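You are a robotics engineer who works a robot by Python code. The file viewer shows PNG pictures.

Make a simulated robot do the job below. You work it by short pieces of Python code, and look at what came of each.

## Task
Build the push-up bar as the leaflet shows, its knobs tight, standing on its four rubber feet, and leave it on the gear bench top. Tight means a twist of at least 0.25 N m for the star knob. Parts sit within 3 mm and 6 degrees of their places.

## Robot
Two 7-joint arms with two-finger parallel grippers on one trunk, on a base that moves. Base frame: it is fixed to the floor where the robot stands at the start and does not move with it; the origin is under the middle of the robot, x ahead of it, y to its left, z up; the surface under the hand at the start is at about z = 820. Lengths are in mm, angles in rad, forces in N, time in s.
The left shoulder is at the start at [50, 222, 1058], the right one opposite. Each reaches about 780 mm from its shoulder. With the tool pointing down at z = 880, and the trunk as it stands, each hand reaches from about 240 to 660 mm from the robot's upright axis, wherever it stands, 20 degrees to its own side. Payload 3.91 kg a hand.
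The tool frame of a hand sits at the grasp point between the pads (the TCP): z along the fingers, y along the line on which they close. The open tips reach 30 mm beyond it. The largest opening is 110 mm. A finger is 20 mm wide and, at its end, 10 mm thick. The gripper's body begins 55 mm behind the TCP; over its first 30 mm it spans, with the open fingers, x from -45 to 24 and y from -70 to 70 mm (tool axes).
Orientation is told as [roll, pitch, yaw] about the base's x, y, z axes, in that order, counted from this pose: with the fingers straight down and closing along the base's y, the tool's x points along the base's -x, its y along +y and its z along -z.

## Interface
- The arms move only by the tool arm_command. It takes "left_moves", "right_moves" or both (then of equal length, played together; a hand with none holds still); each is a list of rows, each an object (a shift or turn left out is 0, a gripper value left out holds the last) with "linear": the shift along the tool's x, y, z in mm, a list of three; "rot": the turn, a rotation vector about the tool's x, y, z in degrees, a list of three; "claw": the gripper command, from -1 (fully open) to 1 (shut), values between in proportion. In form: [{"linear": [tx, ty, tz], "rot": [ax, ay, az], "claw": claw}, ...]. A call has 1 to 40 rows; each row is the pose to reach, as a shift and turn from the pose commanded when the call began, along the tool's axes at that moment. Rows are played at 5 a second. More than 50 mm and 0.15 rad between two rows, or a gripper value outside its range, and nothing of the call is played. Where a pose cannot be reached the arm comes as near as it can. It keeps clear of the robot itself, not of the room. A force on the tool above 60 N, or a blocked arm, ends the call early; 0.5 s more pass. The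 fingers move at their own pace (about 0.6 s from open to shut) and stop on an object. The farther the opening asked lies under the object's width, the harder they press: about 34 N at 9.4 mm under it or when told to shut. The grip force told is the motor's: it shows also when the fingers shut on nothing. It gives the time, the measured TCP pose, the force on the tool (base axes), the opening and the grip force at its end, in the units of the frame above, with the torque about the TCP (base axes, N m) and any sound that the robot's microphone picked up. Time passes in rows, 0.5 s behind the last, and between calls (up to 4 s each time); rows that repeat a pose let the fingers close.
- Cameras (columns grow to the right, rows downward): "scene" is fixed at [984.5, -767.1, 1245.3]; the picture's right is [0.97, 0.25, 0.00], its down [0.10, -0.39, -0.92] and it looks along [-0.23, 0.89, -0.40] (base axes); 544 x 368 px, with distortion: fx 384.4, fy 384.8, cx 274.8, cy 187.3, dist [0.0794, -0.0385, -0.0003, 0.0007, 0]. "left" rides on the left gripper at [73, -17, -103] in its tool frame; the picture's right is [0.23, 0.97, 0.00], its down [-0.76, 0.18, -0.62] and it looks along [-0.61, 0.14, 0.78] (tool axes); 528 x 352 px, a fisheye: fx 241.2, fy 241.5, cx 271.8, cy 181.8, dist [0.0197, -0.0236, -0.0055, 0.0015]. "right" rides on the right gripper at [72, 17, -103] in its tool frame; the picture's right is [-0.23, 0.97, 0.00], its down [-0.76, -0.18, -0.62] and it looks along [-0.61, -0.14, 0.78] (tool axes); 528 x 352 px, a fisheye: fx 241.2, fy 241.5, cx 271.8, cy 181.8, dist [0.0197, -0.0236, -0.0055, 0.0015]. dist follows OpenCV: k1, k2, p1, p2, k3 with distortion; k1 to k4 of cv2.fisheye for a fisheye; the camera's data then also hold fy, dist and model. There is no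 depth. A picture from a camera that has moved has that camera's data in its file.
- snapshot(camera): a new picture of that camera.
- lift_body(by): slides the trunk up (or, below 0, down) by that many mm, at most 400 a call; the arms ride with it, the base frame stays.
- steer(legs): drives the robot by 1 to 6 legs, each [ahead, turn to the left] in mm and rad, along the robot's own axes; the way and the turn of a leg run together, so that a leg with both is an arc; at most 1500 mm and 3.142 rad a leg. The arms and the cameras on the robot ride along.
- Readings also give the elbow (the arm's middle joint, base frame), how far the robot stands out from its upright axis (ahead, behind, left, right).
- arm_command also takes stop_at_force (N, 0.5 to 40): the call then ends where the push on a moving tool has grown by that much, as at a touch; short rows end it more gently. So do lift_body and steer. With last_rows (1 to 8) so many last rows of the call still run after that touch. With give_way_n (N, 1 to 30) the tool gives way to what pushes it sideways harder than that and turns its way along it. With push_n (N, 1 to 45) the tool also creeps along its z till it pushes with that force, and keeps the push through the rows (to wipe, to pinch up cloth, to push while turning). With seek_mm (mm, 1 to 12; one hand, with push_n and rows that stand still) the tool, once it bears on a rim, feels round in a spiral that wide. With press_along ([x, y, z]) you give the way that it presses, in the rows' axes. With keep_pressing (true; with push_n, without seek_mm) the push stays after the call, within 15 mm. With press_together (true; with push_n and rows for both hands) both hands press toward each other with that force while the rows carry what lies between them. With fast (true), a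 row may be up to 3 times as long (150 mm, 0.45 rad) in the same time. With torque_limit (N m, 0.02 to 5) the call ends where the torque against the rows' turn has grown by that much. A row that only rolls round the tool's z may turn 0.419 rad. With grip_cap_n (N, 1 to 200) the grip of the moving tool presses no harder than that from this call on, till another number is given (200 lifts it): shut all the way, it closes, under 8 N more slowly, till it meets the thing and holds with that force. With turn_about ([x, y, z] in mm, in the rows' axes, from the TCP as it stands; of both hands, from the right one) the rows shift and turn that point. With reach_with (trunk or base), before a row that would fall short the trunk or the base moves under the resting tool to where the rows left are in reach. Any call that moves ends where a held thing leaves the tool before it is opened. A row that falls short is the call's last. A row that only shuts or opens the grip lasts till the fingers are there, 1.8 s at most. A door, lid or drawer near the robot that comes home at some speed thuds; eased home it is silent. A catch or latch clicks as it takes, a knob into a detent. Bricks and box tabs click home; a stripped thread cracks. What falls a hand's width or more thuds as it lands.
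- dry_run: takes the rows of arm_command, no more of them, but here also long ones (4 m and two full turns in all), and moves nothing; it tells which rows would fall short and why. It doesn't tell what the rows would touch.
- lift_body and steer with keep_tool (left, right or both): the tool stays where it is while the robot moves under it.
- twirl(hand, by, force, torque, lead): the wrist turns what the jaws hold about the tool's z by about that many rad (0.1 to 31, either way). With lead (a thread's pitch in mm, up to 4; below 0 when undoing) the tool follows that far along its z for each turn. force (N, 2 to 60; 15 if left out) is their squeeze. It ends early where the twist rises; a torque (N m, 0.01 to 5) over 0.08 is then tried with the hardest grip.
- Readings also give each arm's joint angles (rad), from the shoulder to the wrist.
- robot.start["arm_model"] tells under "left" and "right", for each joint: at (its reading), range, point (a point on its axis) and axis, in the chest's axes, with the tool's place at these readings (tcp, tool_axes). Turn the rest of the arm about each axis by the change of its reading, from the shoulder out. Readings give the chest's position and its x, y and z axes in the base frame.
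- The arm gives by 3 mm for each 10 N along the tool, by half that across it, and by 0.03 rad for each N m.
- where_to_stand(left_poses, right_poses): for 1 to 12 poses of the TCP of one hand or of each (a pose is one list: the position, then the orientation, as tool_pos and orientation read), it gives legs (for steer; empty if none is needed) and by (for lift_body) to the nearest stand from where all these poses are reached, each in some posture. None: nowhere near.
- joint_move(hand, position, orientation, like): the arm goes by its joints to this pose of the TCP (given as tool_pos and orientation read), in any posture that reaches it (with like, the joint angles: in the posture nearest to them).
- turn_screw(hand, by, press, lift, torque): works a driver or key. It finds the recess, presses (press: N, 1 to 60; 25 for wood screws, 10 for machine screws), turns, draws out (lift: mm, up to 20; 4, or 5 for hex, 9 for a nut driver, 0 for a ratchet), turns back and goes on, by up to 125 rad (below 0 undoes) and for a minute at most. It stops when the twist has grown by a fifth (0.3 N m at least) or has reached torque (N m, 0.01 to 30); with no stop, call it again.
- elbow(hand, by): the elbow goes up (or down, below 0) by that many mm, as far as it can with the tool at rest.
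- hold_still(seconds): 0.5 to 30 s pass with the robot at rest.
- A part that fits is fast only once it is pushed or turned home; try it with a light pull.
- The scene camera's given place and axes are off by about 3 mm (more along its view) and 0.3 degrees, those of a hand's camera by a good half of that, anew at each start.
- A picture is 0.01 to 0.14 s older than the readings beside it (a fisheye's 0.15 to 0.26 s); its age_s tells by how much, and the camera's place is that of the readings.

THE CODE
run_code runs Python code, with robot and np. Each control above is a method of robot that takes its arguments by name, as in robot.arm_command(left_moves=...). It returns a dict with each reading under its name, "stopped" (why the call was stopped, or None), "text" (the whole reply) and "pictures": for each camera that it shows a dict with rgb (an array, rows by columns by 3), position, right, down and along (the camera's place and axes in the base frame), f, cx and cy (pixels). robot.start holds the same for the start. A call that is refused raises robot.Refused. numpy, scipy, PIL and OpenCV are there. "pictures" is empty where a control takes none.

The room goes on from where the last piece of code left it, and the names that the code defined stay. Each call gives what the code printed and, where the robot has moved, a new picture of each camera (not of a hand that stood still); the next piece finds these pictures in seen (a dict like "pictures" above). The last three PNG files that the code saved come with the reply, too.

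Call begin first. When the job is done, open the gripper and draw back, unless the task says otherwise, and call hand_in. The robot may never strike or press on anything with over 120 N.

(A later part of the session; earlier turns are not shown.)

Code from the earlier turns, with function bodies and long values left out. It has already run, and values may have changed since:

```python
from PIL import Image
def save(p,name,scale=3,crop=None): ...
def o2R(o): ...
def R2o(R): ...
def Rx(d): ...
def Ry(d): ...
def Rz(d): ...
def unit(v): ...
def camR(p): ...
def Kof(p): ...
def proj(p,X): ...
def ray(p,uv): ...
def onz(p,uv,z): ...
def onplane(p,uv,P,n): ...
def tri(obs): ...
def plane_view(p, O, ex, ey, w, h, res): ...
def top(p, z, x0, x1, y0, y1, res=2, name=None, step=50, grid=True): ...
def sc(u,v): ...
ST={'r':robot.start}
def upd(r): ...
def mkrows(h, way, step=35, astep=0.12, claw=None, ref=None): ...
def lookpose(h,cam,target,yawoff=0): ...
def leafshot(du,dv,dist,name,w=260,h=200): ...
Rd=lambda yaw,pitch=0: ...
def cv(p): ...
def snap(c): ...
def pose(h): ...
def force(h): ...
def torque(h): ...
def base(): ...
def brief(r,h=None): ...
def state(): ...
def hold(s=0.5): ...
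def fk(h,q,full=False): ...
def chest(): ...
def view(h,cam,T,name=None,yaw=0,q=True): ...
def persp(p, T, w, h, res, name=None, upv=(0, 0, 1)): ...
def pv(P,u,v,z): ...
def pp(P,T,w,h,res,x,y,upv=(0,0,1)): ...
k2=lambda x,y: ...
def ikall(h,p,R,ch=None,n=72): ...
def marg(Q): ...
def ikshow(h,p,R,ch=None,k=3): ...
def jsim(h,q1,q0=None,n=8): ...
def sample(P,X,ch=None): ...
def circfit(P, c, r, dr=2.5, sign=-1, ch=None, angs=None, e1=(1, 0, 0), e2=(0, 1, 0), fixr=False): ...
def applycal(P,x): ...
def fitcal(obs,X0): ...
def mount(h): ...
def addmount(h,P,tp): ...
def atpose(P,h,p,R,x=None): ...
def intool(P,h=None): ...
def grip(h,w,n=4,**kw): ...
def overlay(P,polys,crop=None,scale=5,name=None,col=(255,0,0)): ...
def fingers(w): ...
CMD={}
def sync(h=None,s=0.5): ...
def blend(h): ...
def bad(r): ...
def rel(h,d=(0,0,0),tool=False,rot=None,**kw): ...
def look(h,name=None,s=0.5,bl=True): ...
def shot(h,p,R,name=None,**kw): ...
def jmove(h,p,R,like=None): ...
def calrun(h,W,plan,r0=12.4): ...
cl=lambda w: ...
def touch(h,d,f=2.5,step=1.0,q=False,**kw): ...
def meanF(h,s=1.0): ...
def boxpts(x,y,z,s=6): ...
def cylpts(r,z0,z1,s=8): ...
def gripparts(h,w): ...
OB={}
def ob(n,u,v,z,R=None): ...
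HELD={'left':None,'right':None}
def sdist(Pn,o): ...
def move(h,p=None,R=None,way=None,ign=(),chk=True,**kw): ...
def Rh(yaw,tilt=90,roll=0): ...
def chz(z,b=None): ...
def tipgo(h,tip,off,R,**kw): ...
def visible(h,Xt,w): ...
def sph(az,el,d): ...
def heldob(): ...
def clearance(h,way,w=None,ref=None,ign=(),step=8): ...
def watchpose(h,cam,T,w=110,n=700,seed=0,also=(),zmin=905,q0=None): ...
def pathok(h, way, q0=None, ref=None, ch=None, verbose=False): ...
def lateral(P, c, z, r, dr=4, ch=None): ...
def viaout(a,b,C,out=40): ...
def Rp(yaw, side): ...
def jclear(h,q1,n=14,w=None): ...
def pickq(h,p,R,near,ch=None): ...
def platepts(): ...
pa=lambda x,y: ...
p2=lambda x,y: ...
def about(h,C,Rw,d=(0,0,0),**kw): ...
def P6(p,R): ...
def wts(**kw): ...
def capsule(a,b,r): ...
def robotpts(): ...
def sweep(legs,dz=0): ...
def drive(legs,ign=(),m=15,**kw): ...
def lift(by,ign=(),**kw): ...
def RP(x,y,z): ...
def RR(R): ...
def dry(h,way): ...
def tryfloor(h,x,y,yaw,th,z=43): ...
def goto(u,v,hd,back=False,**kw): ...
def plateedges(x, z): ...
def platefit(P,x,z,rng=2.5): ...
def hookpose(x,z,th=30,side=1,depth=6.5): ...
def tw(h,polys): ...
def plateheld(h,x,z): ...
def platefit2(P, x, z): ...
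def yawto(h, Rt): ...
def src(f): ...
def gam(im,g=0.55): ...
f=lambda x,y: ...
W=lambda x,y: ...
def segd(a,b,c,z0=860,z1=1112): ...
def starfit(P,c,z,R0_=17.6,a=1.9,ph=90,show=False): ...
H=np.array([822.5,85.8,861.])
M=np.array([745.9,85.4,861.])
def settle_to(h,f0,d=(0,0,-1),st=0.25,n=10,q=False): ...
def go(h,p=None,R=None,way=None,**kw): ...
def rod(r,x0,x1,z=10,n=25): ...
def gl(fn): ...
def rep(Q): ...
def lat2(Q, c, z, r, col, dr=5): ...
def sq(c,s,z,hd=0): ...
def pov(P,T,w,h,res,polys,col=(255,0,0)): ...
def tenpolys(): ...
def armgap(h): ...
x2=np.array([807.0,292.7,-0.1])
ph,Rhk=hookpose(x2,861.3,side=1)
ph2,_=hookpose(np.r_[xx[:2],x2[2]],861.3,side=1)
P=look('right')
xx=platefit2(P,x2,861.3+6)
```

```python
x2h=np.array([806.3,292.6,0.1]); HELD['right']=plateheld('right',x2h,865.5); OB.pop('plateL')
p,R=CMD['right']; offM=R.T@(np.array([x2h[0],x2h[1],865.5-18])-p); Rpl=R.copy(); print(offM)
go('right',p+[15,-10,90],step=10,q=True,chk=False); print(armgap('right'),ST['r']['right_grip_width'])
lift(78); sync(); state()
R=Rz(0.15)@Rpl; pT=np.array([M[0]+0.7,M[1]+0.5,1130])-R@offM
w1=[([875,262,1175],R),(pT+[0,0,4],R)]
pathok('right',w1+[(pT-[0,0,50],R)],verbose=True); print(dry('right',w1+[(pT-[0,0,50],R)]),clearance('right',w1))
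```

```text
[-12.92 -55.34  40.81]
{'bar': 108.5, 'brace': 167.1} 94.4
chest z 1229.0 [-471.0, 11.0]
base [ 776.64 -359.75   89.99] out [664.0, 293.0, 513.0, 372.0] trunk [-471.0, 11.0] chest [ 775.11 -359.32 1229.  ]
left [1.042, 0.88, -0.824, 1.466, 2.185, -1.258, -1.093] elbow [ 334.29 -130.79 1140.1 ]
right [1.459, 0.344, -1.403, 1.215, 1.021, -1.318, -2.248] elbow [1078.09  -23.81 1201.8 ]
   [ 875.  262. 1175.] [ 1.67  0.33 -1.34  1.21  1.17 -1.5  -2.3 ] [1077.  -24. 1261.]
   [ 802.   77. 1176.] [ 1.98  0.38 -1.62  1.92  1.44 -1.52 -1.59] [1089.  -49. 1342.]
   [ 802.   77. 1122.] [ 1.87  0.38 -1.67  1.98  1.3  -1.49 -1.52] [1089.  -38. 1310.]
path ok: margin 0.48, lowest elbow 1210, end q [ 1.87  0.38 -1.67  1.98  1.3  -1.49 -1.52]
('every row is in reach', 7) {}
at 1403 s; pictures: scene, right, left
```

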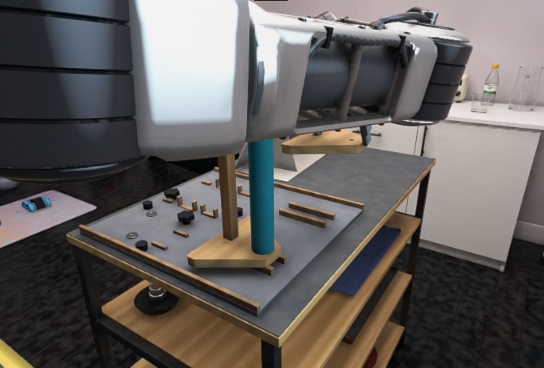

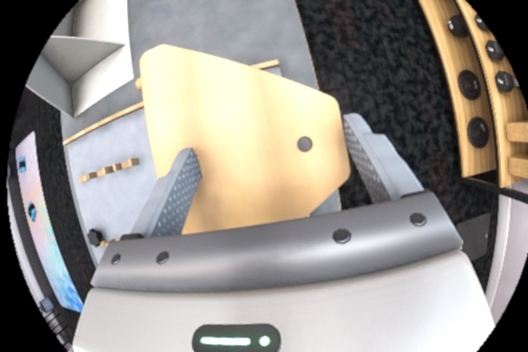

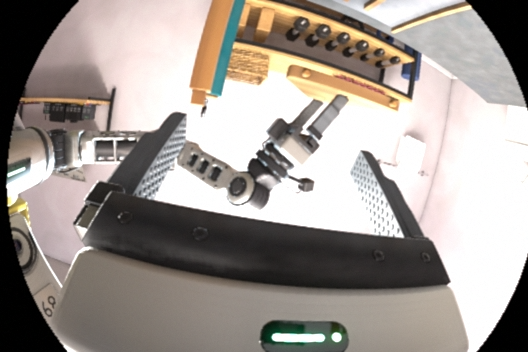

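```python
go('right',way=w1,step=14,q=True); print(ST['r']['right_grip_width'],force('right'))
Tu=np.array([785,86,1115.])
wa=watchpose('left',Tu+sph(215,-28,200),Tu,w=110,also=[H+[0,0,270],M+[0,0,270],M+[0,0,230]],n=900)
wb=watchpose('left',Tu+sph(135,-28,200),Tu,w=110,also=[H+[0,0,270],M+[0,0,270],M+[0,0,230]],n=900)
for w_ in (wa,wb):
    if w_: print(clearance('left',[w_]),dry('left',[w_]))
```

```text
94.4 [ 0.58 -0.75 -1.8 ]
watch left [ 675.   84. 1094.] z [0.7  0.34 0.63] x [ 0.61 -0.74 -0.28] q [ 0.09  0.21 -0.16  1.71  2.5  -0.96 -0.63] cost 1.97
none 75
{} ('every row is in reach', 8)
at 1408 s; pictures: scene, right
```

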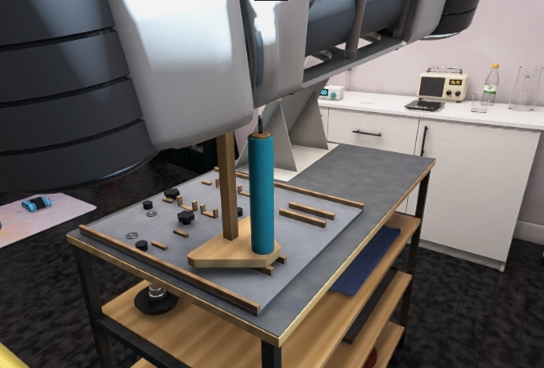

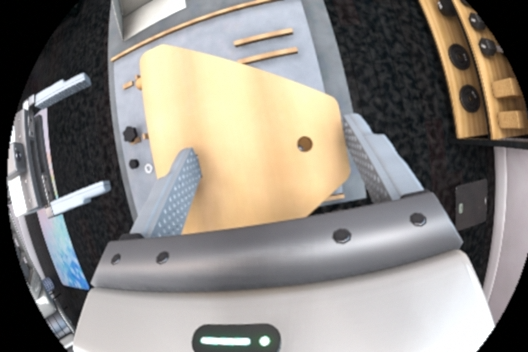

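```python
dv=lambda y:np.array([np.cos(np.radians(y)),np.sin(np.radians(y)),0])
wA=(np.array([790,86,1085.])-112*dv(48),Rh(48,105)); wB=(np.array([785,86,1085.])-118*dv(-22),Rh(-22,98))
wM=(np.array([785,86,1085.])-135*dv(12),Rh(12,100))
pathok('left',[wB,wM,wA],verbose=True); print(dry('left',[wB,wM,wA]),clearance('left',[wB,wM,wA]))
```

```text
[ 676.  130. 1085.] [ 0.92  0.43 -0.74  0.94  2.52 -1.7  -1.54] [ 443.  -82. 1069.]
   [ 653.   58. 1085.] [ 0.23  0.76 -0.36  1.86  2.46 -0.88 -1.49] [ 353. -243. 1016.]
   [ 715.    3. 1085.] [-0.17  0.59 -0.53  2.35  2.2   0.07 -1.8 ] [ 395. -335.  975.]
path ok: margin 0.16, lowest elbow 974, end q [-0.17  0.59 -0.53  2.35  2.2   0.07 -1.8 ]
('every row is in reach', 11) {'finger:held_right': 4.7}
at 1408 s; pictures: scene
```

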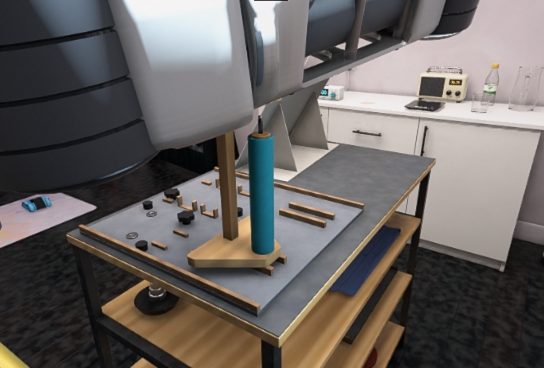

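```python
wA=(wA[0]-[0,0,17],wA[1]); wB=(wB[0]-[0,0,17],wB[1]); wM=(wM[0]-[0,0,17],wM[1])
go('left',way=[([610,140,1070],Rh(-10,90)),wB],q=True); Pb=look('left')
go('left',way=[wM,wA],q=True); Pa=look('left')
ims=[persp(Q,[785,86,1118],150,80,7) for Q in (Pa,Pb)]; Image.fromarray(np.vstack(ims)).save('a.png'); print(Pa['position'],Pb['position'])
```

```text
[674.83 -68.44 972.07] [584.22 147.64 982.28]
at 1414 s; pictures: scene, left, a.png
```

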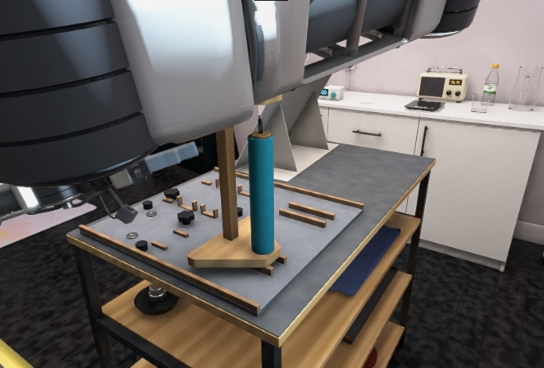

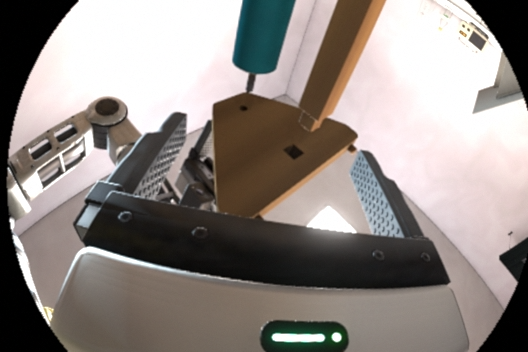

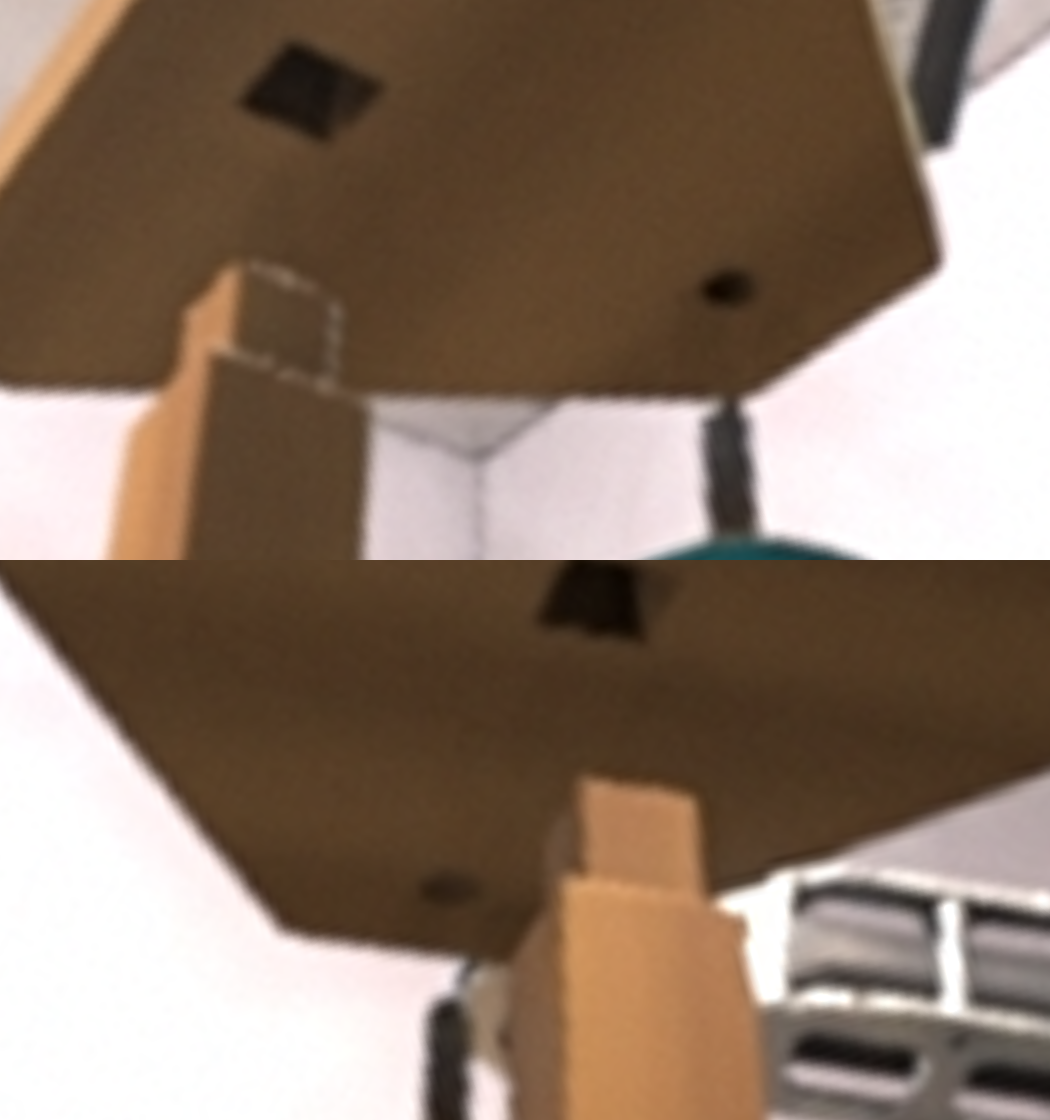

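```python
Tc=[785,86,1118]
pa_=lambda x,y:pp(Pa,Tc,150,80,7,x,y); pb_=lambda x,y:pp(Pb,Tc,150,80,7,x,y-560)
hole=tri([pa_(727,288),pb_(449,888)]); stud=tri([pa_(727,412),pb_(447,1003)])
print('hole',hole); print('stud',stud)
# mortise corners: (+u,+v) and (+u,-v); tenon top corners (-u,+v), (-u,-v)
print('m++',tri([pa_(331,146),pb_(535,626)])); print('m+-',tri([pa_(388,86),pb_(649,643)]))
print('t-+',tri([pa_(183,317),pb_(580,777)])); print('t--',tri([pa_(240,262),pb_(696,793)]))
zz=hole[0][2]
print([onz(*pa_(x,y),zz).round(1) for x,y in ((331,146),(388,86),(297,36),(236,100))])
```

```text
hole (array([ 825.33,   86.47, 1133.87]), [array([-0. , -0.5]), array([-0.3,  0.4])])
stud (array([ 823.33,   87.07, 1110.63]), [array([0. , 0.1]), array([ 0. , -0.1])])
m++ (array([ 756.24,   93.13, 1133.24]), [array([-0. , -0.4]), array([-0.3,  0.3])])
m+- (array([ 755.82,   77.39, 1133.16]), [array([0. , 0.1]), array([ 0.1, -0.1])])
t-+ (array([ 738.14,   93.8 , 1096.02]), [array([-0., -0.]), array([-0.,  0.])])
t-- (array([ 738.47,   79.73, 1096.42]), [array([0. , 0.5]), array([ 0.3, -0.4])])
[array([ 756.1,   93.3, 1133.9]), array([ 756.3,   78.1, 1133.9]), array([ 741.4,   77.1, 1133.9]), array([ 740.6,   92.8, 1133.9])]
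at 1414 s; pictures: none, as the robot has not moved
```

```python
about('right',[825.3,86.5,1133.6],Rz(-0.6),d=(-2.2,0.6,-18),step=4,q=True,chk=False)
def two():
    global Pa,Pb
    near=np.linalg.norm(CMD['left'][0]-wA[0])<10
    Pn=look('left'); go('left',way=[wM,wB if near else wA],q=True,ign=('held_right',)); Pf=look('left')
    Pa,Pb=(Pn,Pf) if near else (Pf,Pn)
    ims=[np.hstack([persp(Q,[746,86,1103],40,40,12),persp(Q,[823,87,1110],40,40,12)]) for Q in (Pa,Pb)]; Image.fromarray(gam(np.vstack(ims),0.7)).save('a.png')
two(); print(pose('right')[0],CMD['right'][0])
```

```text
[ 801.08   76.37 1157.8 ] [ 799.62   77.55 1157.84]
at 1419 s; pictures: scene, right, left, a.png
```

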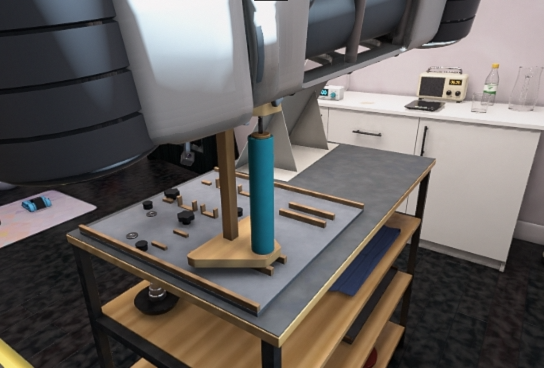

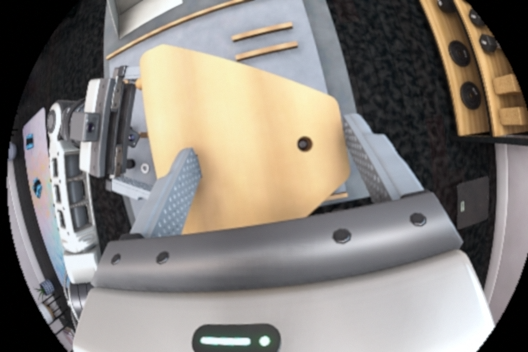

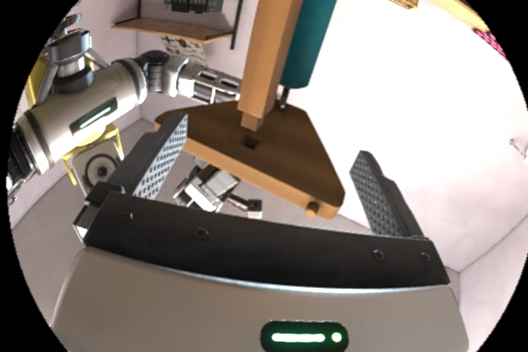

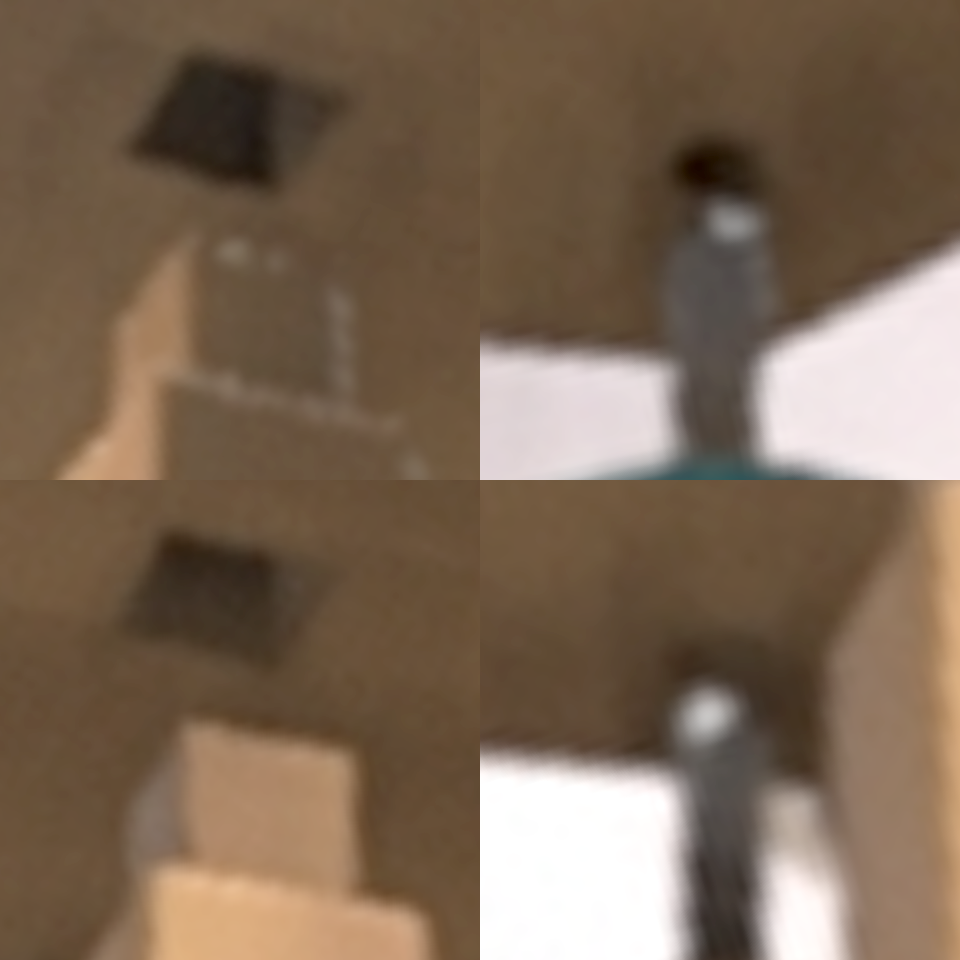

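```python
wA=(wA[0]-[0,0,22],wA[1]); wB=(wB[0]-[0,0,22],wB[1]); wM=(wM[0]-[0,0,22],wM[1])
go('left',*wB,q=True,ign=('held_right',))
touch('right',(0.3,-0.3,-14),f=2.5,step=0.7)
two()
```

```text
touch: no contact cmd [ 799.9   77.2 1143.8]
right p [ 801.6   76.8 1143.1] z [ 0.    0.5  -0.87] x [0.   0.87 0.5 ] F [-0.4  0.4 -1. ] T [-0.01 -0.06 -0.01] w 94.4 g 16.5
  | stops so far: 1
at 1428 s; pictures: scene, right, left, a.png
```

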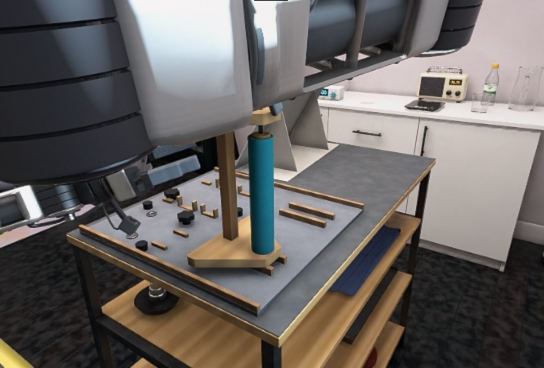

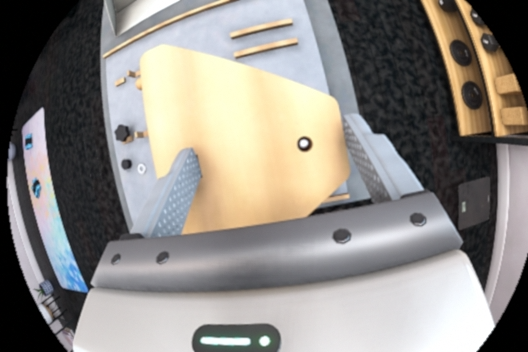

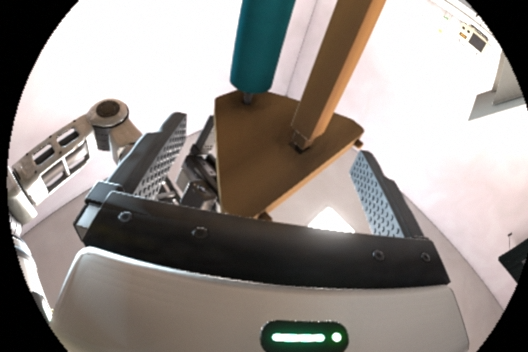

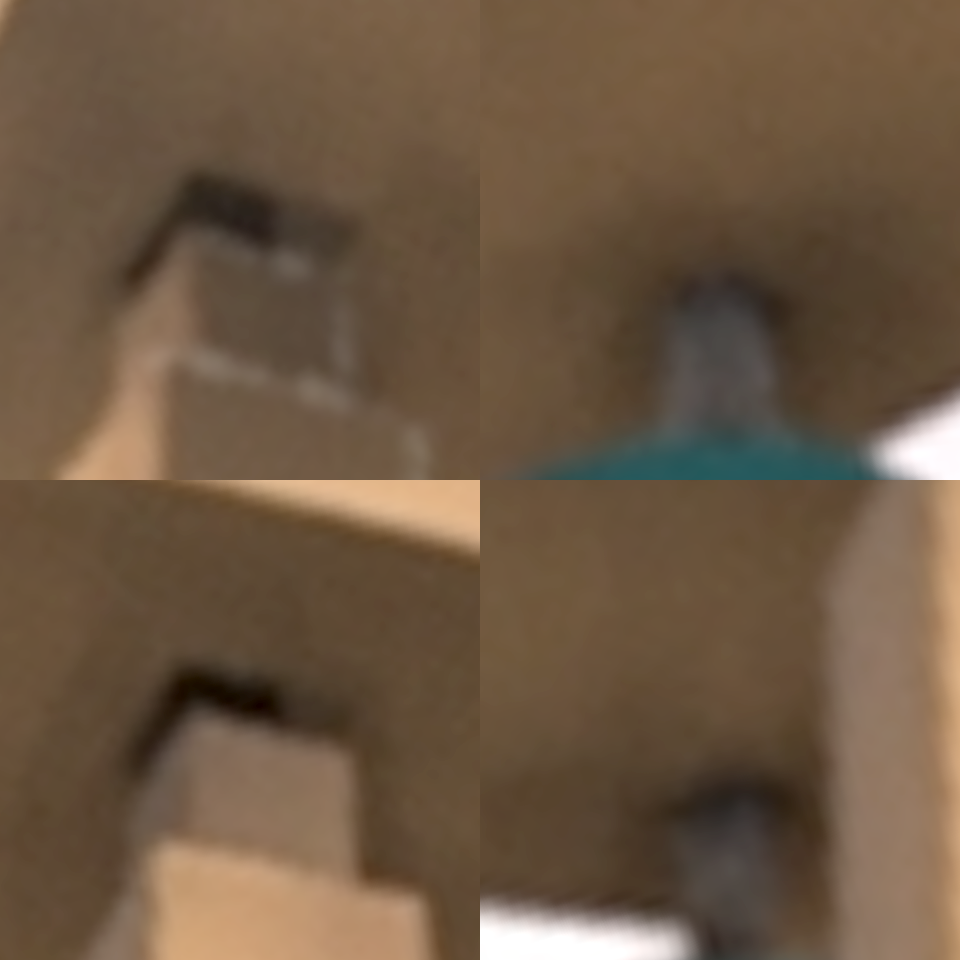

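```python
touch('right',(-0.9,0.3,-3),f=2.5,step=0.7,q=True)
touch('right',(0,0,-18),f=2.5,step=0.6)
P=look('left'); Image.fromarray(gam(persp(P,[785,86,1085],150,70,7),0.7)).save('a.png')
```

```text
touch: STOP stopped in row 27 (right hand): the force on the tool changed by as much as was asked; the cmd [ 799.    77.5 1127.8]
right p [ 799.4   76.7 1127.8] z [ 0.    0.49 -0.87] x [0.01 0.87 0.49] F [0.7 0.4 0.7] T [-0.    0.04  0.01] w 94.4 g 16.9
  | stops so far: 1
at 1437 s; pictures: scene, right, a.png
```

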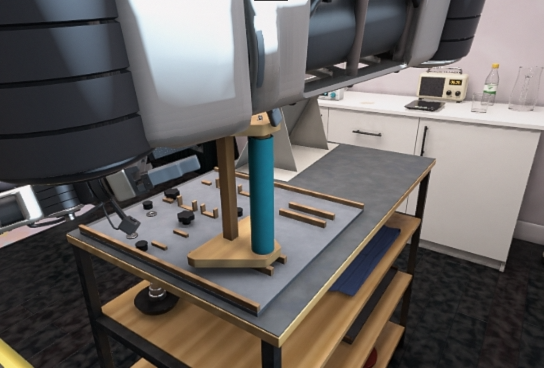

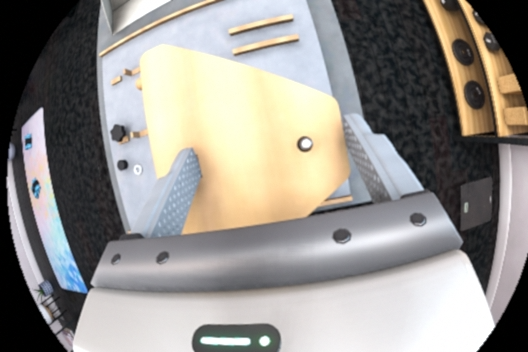

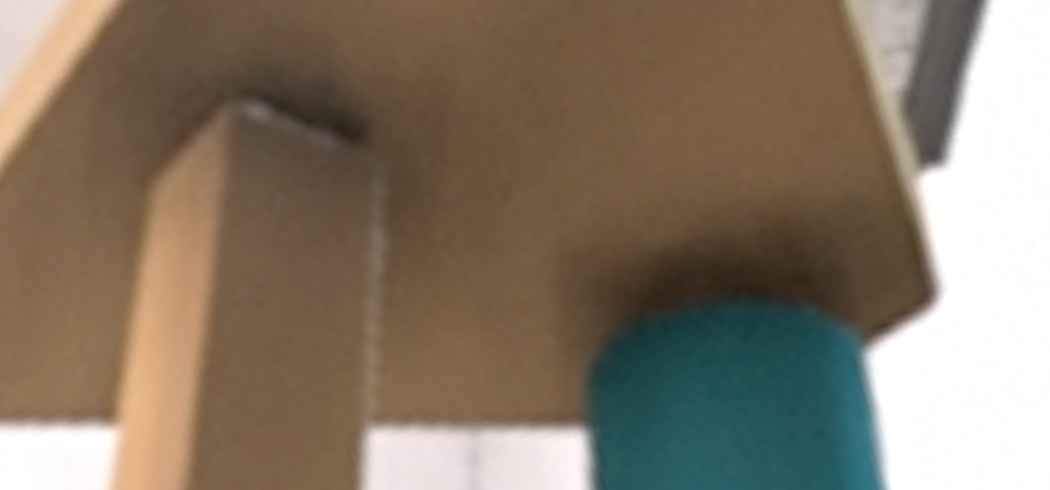

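```python
grip('right',99.3,n=6); HELD['right']=None
hold(0.8)
touch('right',(0,0,14),f=2.5,step=1,q=True); print(force('right'))
rel('right',(0,0,30),step=10,chk=False,q=True)
ob('plateT',(708,850),(-11,183),(1081,1100))
P=look('left'); a1=gam(persp(P,[785,86,1085],150,70,7),0.7)
Pr=look('right'); a2=top(Pr,1099.3,705,855,-20,190,res=5,step=25)
Image.fromarray(np.vstack([a1,a2])).save('a.png'); xt=platefit(Pr,[746,86,0],1099.3)
```

```text
right p [ 799.4   76.7 1127.8] z [ 0.    0.49 -0.87] x [0.01 0.87 0.49] F [-0.6 -0.1 -0.1] T [0.02 0.01 0.01] w 99.2 g 0.0
  | stops so far: 1
[-0.81 -1.02 -0.4 ]
plate [744.97  86.77  -0.3 ] scale 0.9934 bias -0.38 res 0.13
at 1445 s; pictures: scene, right, a.png
```

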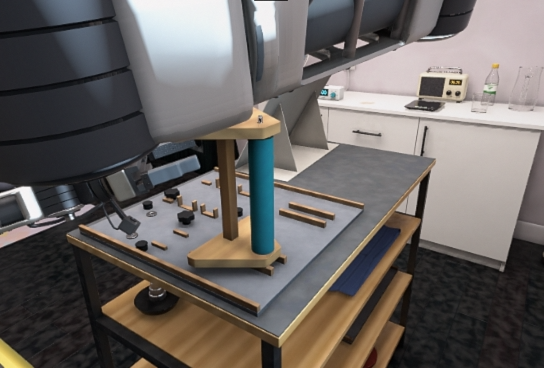

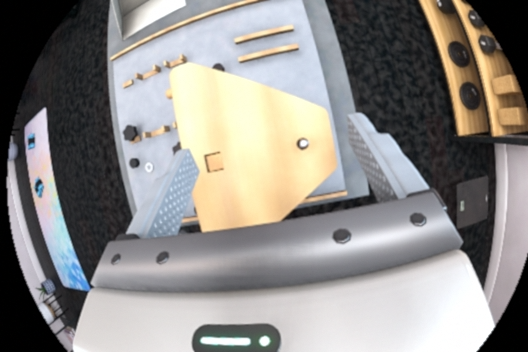

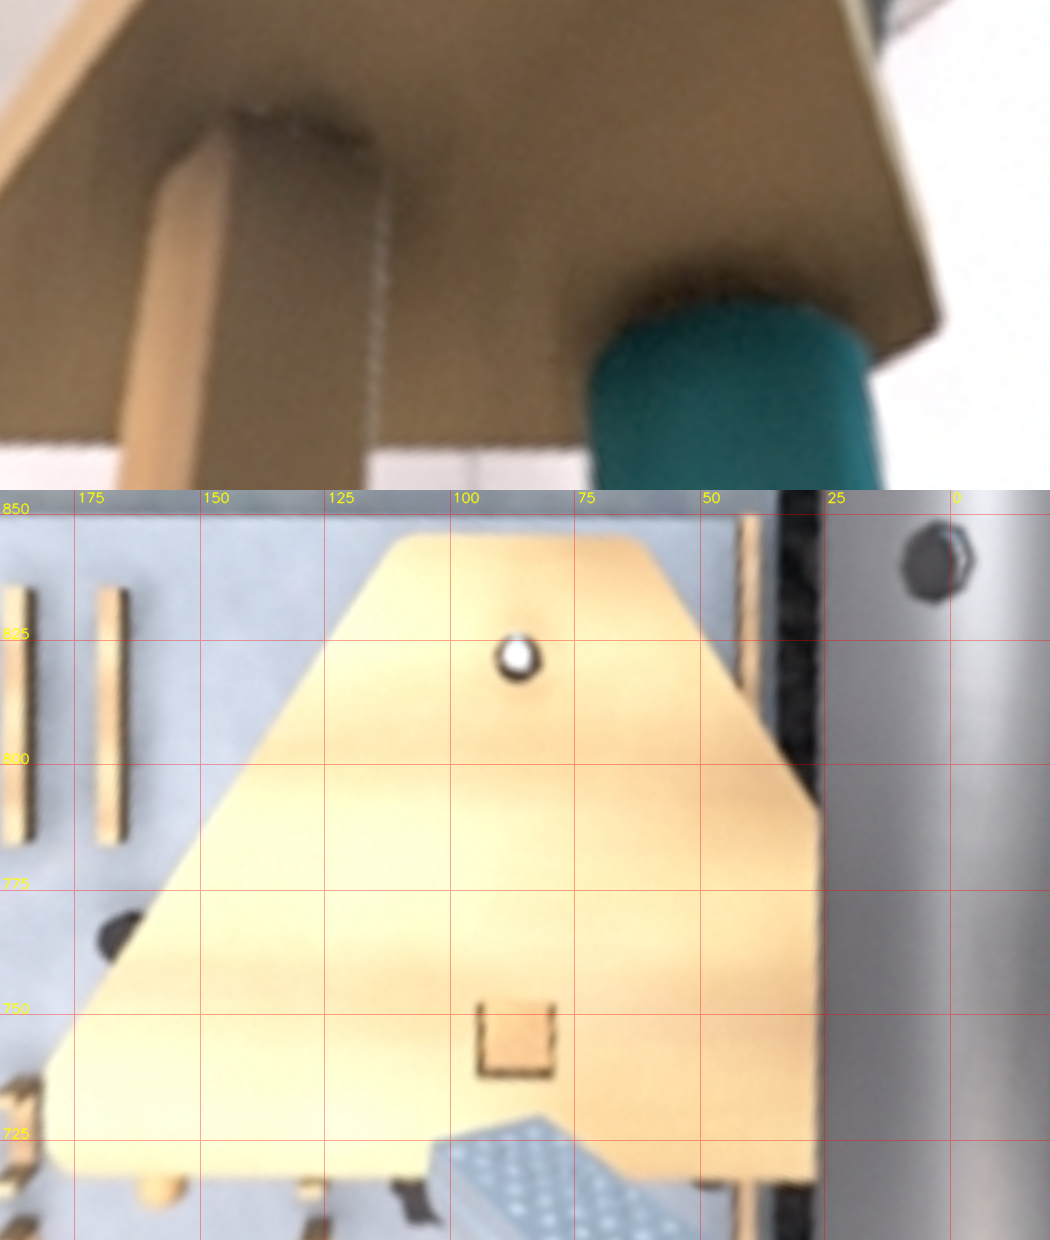

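```python
go('left',way=[wM,([590,90,1030],Rh(15,55)),([560,40,960],Rd(30,0))],q=True,claw=cl(40))
Rq=Rh(90); pq=np.array([789.5,-5,1001.])
w1=[([960,90,1185],Rd(250,15)),([1030,80,1100],Rd(200,0)),([1060,80,1050],Rd(130,-20)),([990,70,1020],Rh(108,60)),([900,15,1001],Rh(95,85)),([850,-5,1001],Rq),(pq,Rq)]
pathok('right',w1+[(pq+[0,72,0],Rq)],verbose=True); print(dry('right',w1+[(pq+[0,72,0],Rq)]),clearance('right',w1,w=110))
```

```text
[ 960.   90. 1185.] [ 1.91  0.76 -1.53  1.85  1.62 -1.73 -1.72] [1188.  -96. 1307.]
   [1030.   80. 1100.] [ 1.84  0.95 -1.72  1.79  1.74 -1.6  -1.09] [1229. -129. 1277.]
   [1060.   80. 1050.] [ 1.93  1.23 -2.    1.97  1.64 -1.1   0.01] [1272. -200. 1263.]
   [ 990.   70. 1020.] [ 1.28  1.32 -1.76  2.38  0.07 -0.78  1.42] [1281. -224. 1199.]
   [ 900.   15. 1001.] [ 0.76  0.81 -1.77  2.34 -0.87 -1.55  1.69] [1200. -163. 1069.]
   [ 850.   -5. 1001.] [ 0.7   0.54 -1.79  2.22 -1.   -1.79  1.59] [1133. -144. 1023.]
   [ 790.   -5. 1001.] [ 0.55  0.33 -1.65  2.08 -1.06 -1.72  1.45] [1076. -161.  984.]
   [ 790.   67. 1001.] [ 0.58  0.33 -1.46  1.95 -0.95 -1.51  1.48] [1077. -152.  990.]
path ok: margin 0.08, lowest elbow 983, end q [ 0.58  0.33 -1.46  1.95 -0.95 -1.51  1.48]
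('every row is in reach', 27) {}
at 1450 s; pictures: scene, left
```

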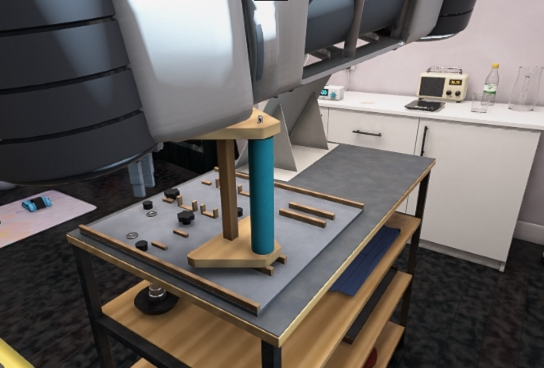

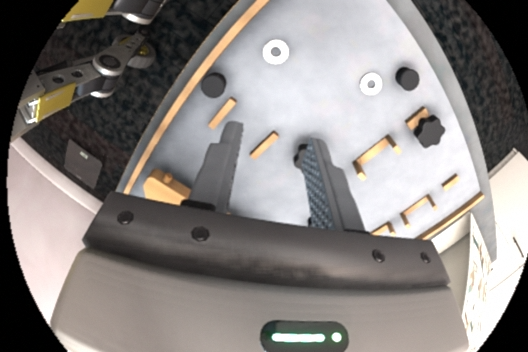

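```python
go('right',way=w1[:3],q=True,claw=-1); go('right',way=w1[3:],q=True,step=22)
go('right',pq+[0,35,0],Rq,q=True,step=12); state()
P=look('right'); print(ST['r']['right_grip_width'],pose('right')[0],CMD['right'][0])
im=plane_view(P,[790,86,1001],[1,0,0],[0,0,-1],170,120,6); Image.fromarray(im).save('a.png')
print([lat2(P,H,z,21.2,'teal') for z in (960,985,1001,1020)],P['position'])
overlay(P,tw('right',fingers(110)),scale=2,name='b.png')
```

```text
base [ 776.64 -359.75   89.99] out [462.0, 293.0, 511.0, 353.0] trunk [-471.0, 11.0] chest [ 775.19 -360.78 1229.7 ]
left [0.984, 0.887, -1.119, 1.96, 1.23, -1.682, -0.077] elbow [ 337.12 -135.63 1123.6 ]
right [0.569, 0.34, -1.557, 2.028, -0.998, -1.623, 1.468] elbow [1079.72 -153.86  986.5 ]
110.1 [ 791.01   29.43 1001.5 ] [ 790.     29.81 1001.17]
[(0.48, 20.98), (0.58, 21.03), (0.68, 20.88), (0.75, 21.0)] [771.29 -71.14 930.31]
at 1461 s; pictures: scene, right, a.png, b.png
```

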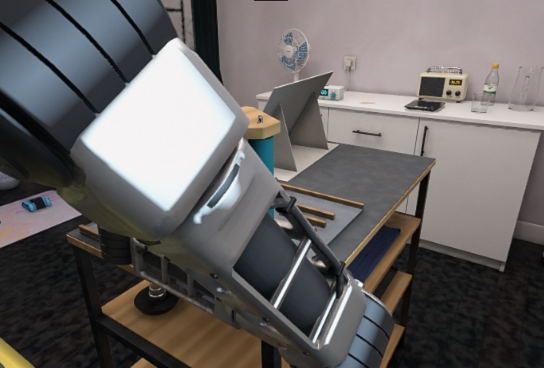

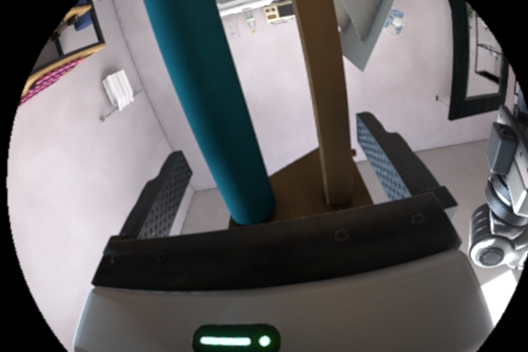

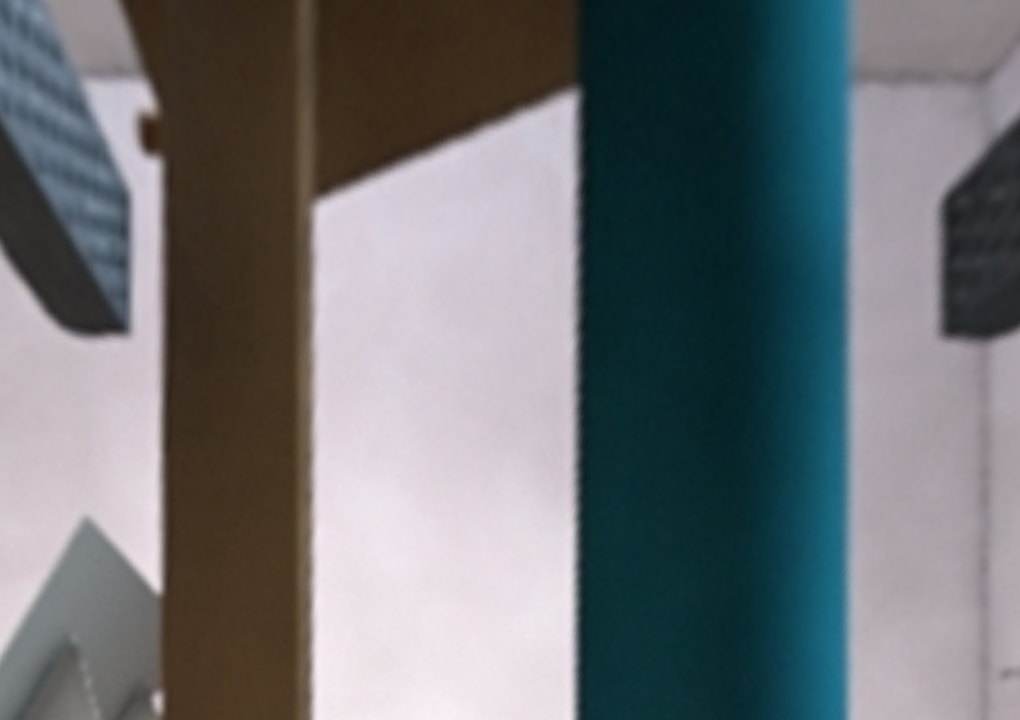

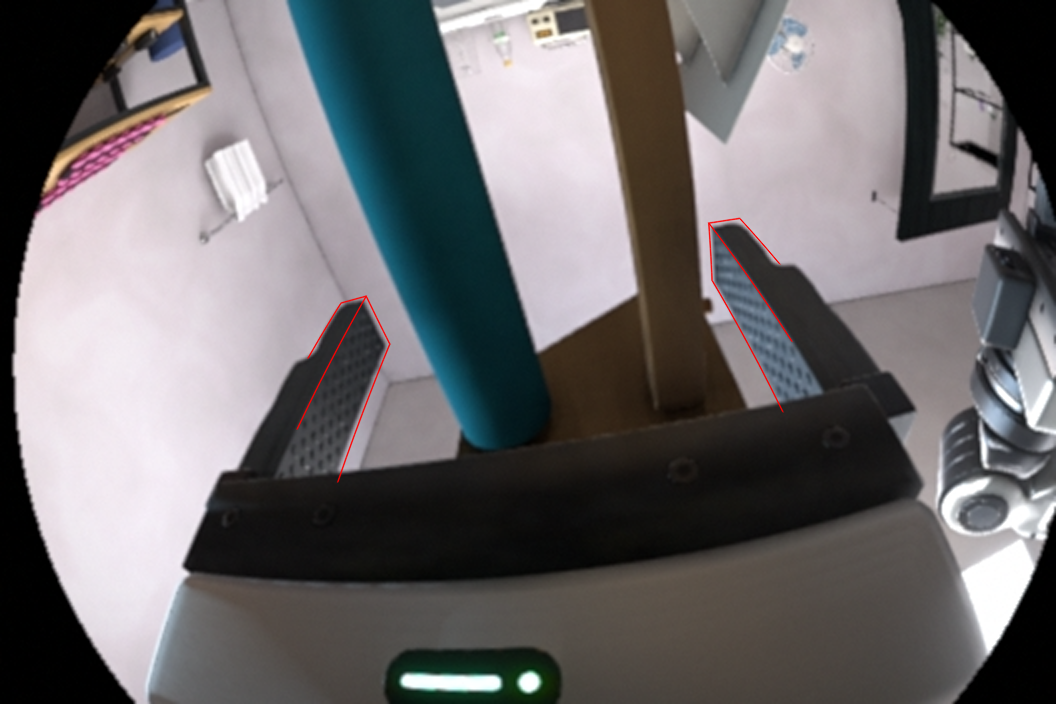

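```python
rel('right',(-1.4,8,0),q=True,chk=False,step=3)
P=look('right'); im=plane_view(P,[790,75,1001],[1,0,0],[0,0,-1],150,60,7); Image.fromarray(im).save('a.png'); print(P['position'],pose('right')[0],CMD['right'][0])
```

```text
[769.74 -63.44 930.28] [ 787.97   36.74 1000.9 ] [ 788.45   37.54 1001.1 ]
at 1462 s; pictures: scene, right, a.png
```

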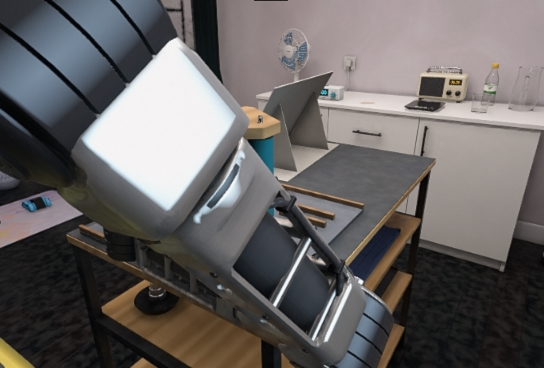

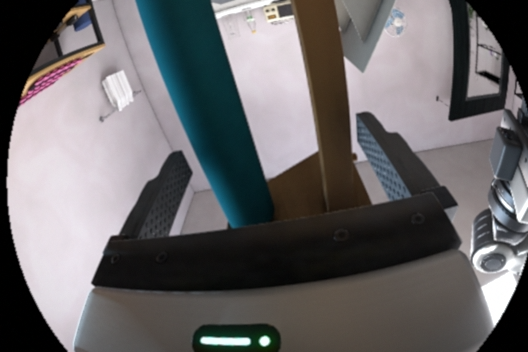

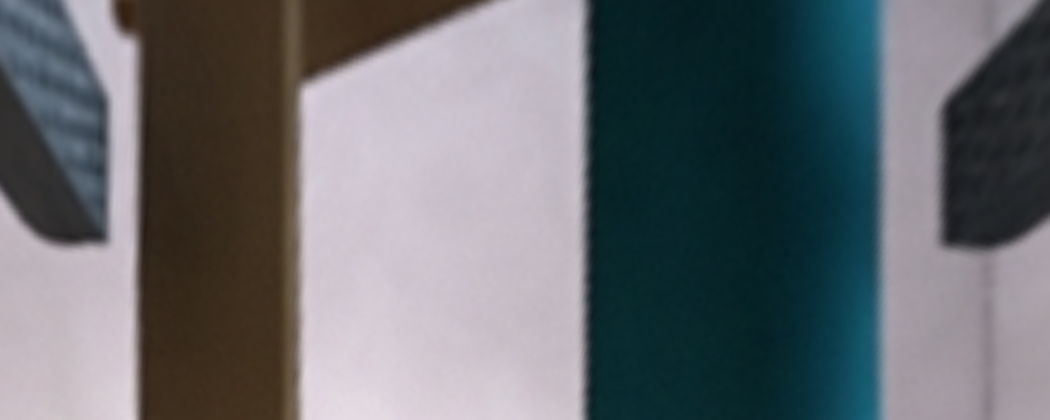

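```python
s=touch('right',(0,34.5,0),f=2.5,step=0.9)
P=look('right'); im=plane_view(P,[790,86,1001],[1,0,0],[0,0,-1],150,60,7); Image.fromarray(im).save('a.png')
```

```text
touch: no contact cmd [ 788.4   72.  1001.1]
right p [ 789.    72.4 1000.5] z [ 0.  1. -0.] x [-0. -0. -1.] F [-0.4 -0.3  0.4] T [ 0.03 -0.01 -0.01] w 110.1 g 0.2
  | stops so far: 1
at 1471 s; pictures: scene, right, a.png
```

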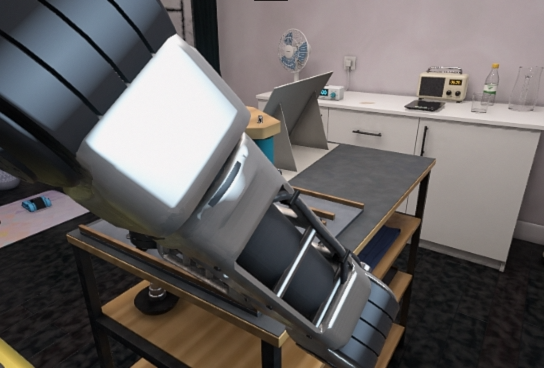

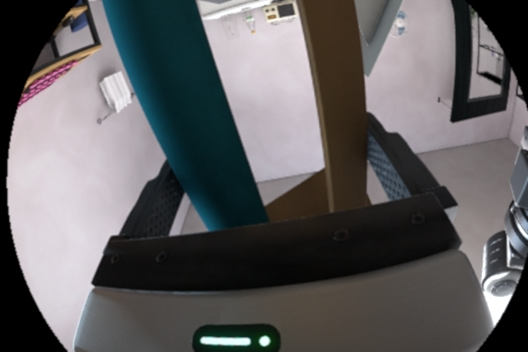

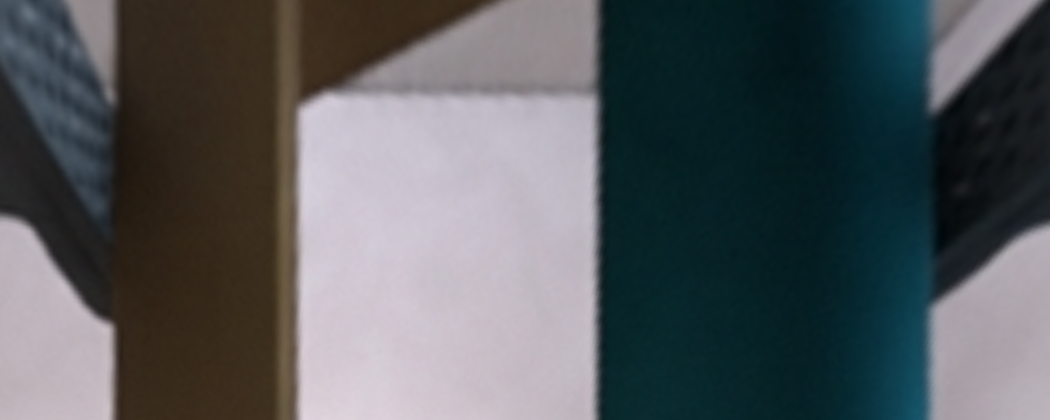

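```python
grip('right',60,n=8,grip_cap_n=200); print(meanF('right',1),torque('right'))
P=shot('left',[545,18,905],Rd(30)); cw=circfit(P,[529,19,831],12,dr=3,sign=-1); print(cw, circfit(P,cw[0],4.7,dr=2,sign=1))
top(P,831,490,570,-30,70,res=9,name='t.png',step=10)
```

```text
right p [ 788.6   72.4 1000.5] z [-0.  1. -0.] x [-0. -0. -1.] F [-0.9  0.4  0.3] T [-0.01 -0.   -0.05] w 105.5 g 34.1
  | stops so far: 1
[-1.14  0.24 -0.4 ] [ 0.    0.02 -0.01]
(array([530.21,  17.06, 831.  ]), np.float64(12.395839190778915), np.float64(0.09506710820366315)) (array([529.96,  16.76, 831.  ]), np.float64(4.432808512878347), np.float64(0.09637683595832458))
at 1481 s; pictures: scene, right, left, t.png
```

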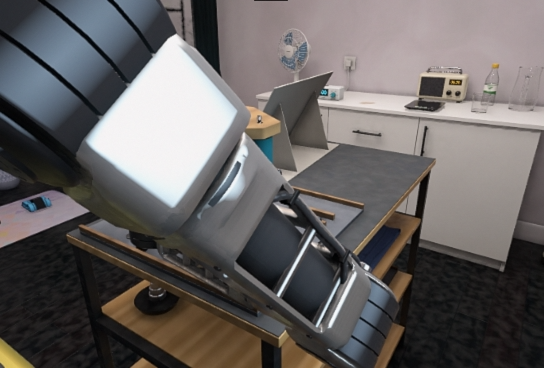

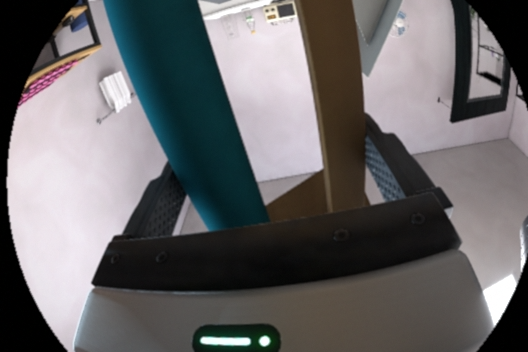

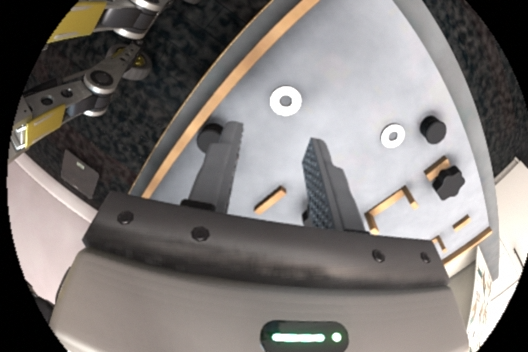

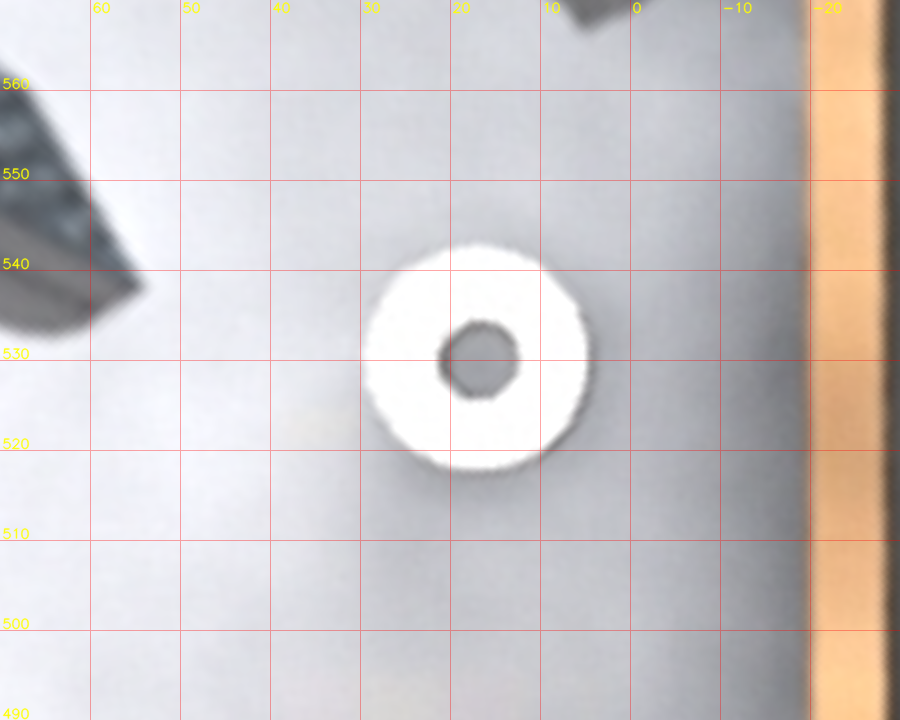

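```python
def getwasher(c,R):
    go('left',[c[0],c[1],872],R,claw=cl(32),step=12,q=True,extra=2,ign=('mat',))
    P=look('left'); c=circfit(P,[c[0],c[1],831],12.3,dr=2.5,sign=-1)[0]; print('washer',c,pose('left')[0],CMD['left'][0])
    touch('left',np.array([c[0],c[1],856])-CMD['left'][0],f=2.5,step=0.8)
    settle_to('left',2,st=0.3,n=6)
    P=look('left',bl=False); Q=intool(P,'left'); print('in tool',circfit(Q,[0,0,27.8],12.3,dr=2.5,sign=-1,angs=np.r_[-50:51:6,130:231:6]))
getwasher([530.1,16.9],Rd(30))
```

```text
washer [531.58  16.4  831.  ] [528.71  17.8  872.  ] [529.82  17.08 872.  ]
touch: STOP stopped in row 21 (left hand): the force on the tool changed by as much as was asked; the  cmd [531.3  16.5 858.9]
left p [531.1  16.2 858.9] z [ 0.  0. -1.] x [-0.87 -0.5  -0.  ] F [0.3 0.2 0.8] T [ 0.03  0.01 -0.01] w 32.4 g 0.0
  | stops so far: 1
   [531.3  16.5 858.9] [0.5 0.2 0.6] [-0.    0.03  0.  ]
   [531.3  16.5 858.6] [-0.4  0.3  0. ] [-0.    0.01  0.02]
   [531.3  16.5 858.3] [ 0.3 -0.1  0.3] [0.   0.   0.01]
   [531.3  16.5 858. ] [ 0.5 -0.6  0.2] [0.   0.   0.01]
   [531.3  16.5 857.7] [-0.4 -0.8  2. ] [-0.07  0.04 -0.02]
in tool (array([ 0.82,  0.18, 27.8 ]), np.float64(12.134662191312106), np.float64(0.055424977849556356))
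at 1497 s; pictures: scene, right, left
```

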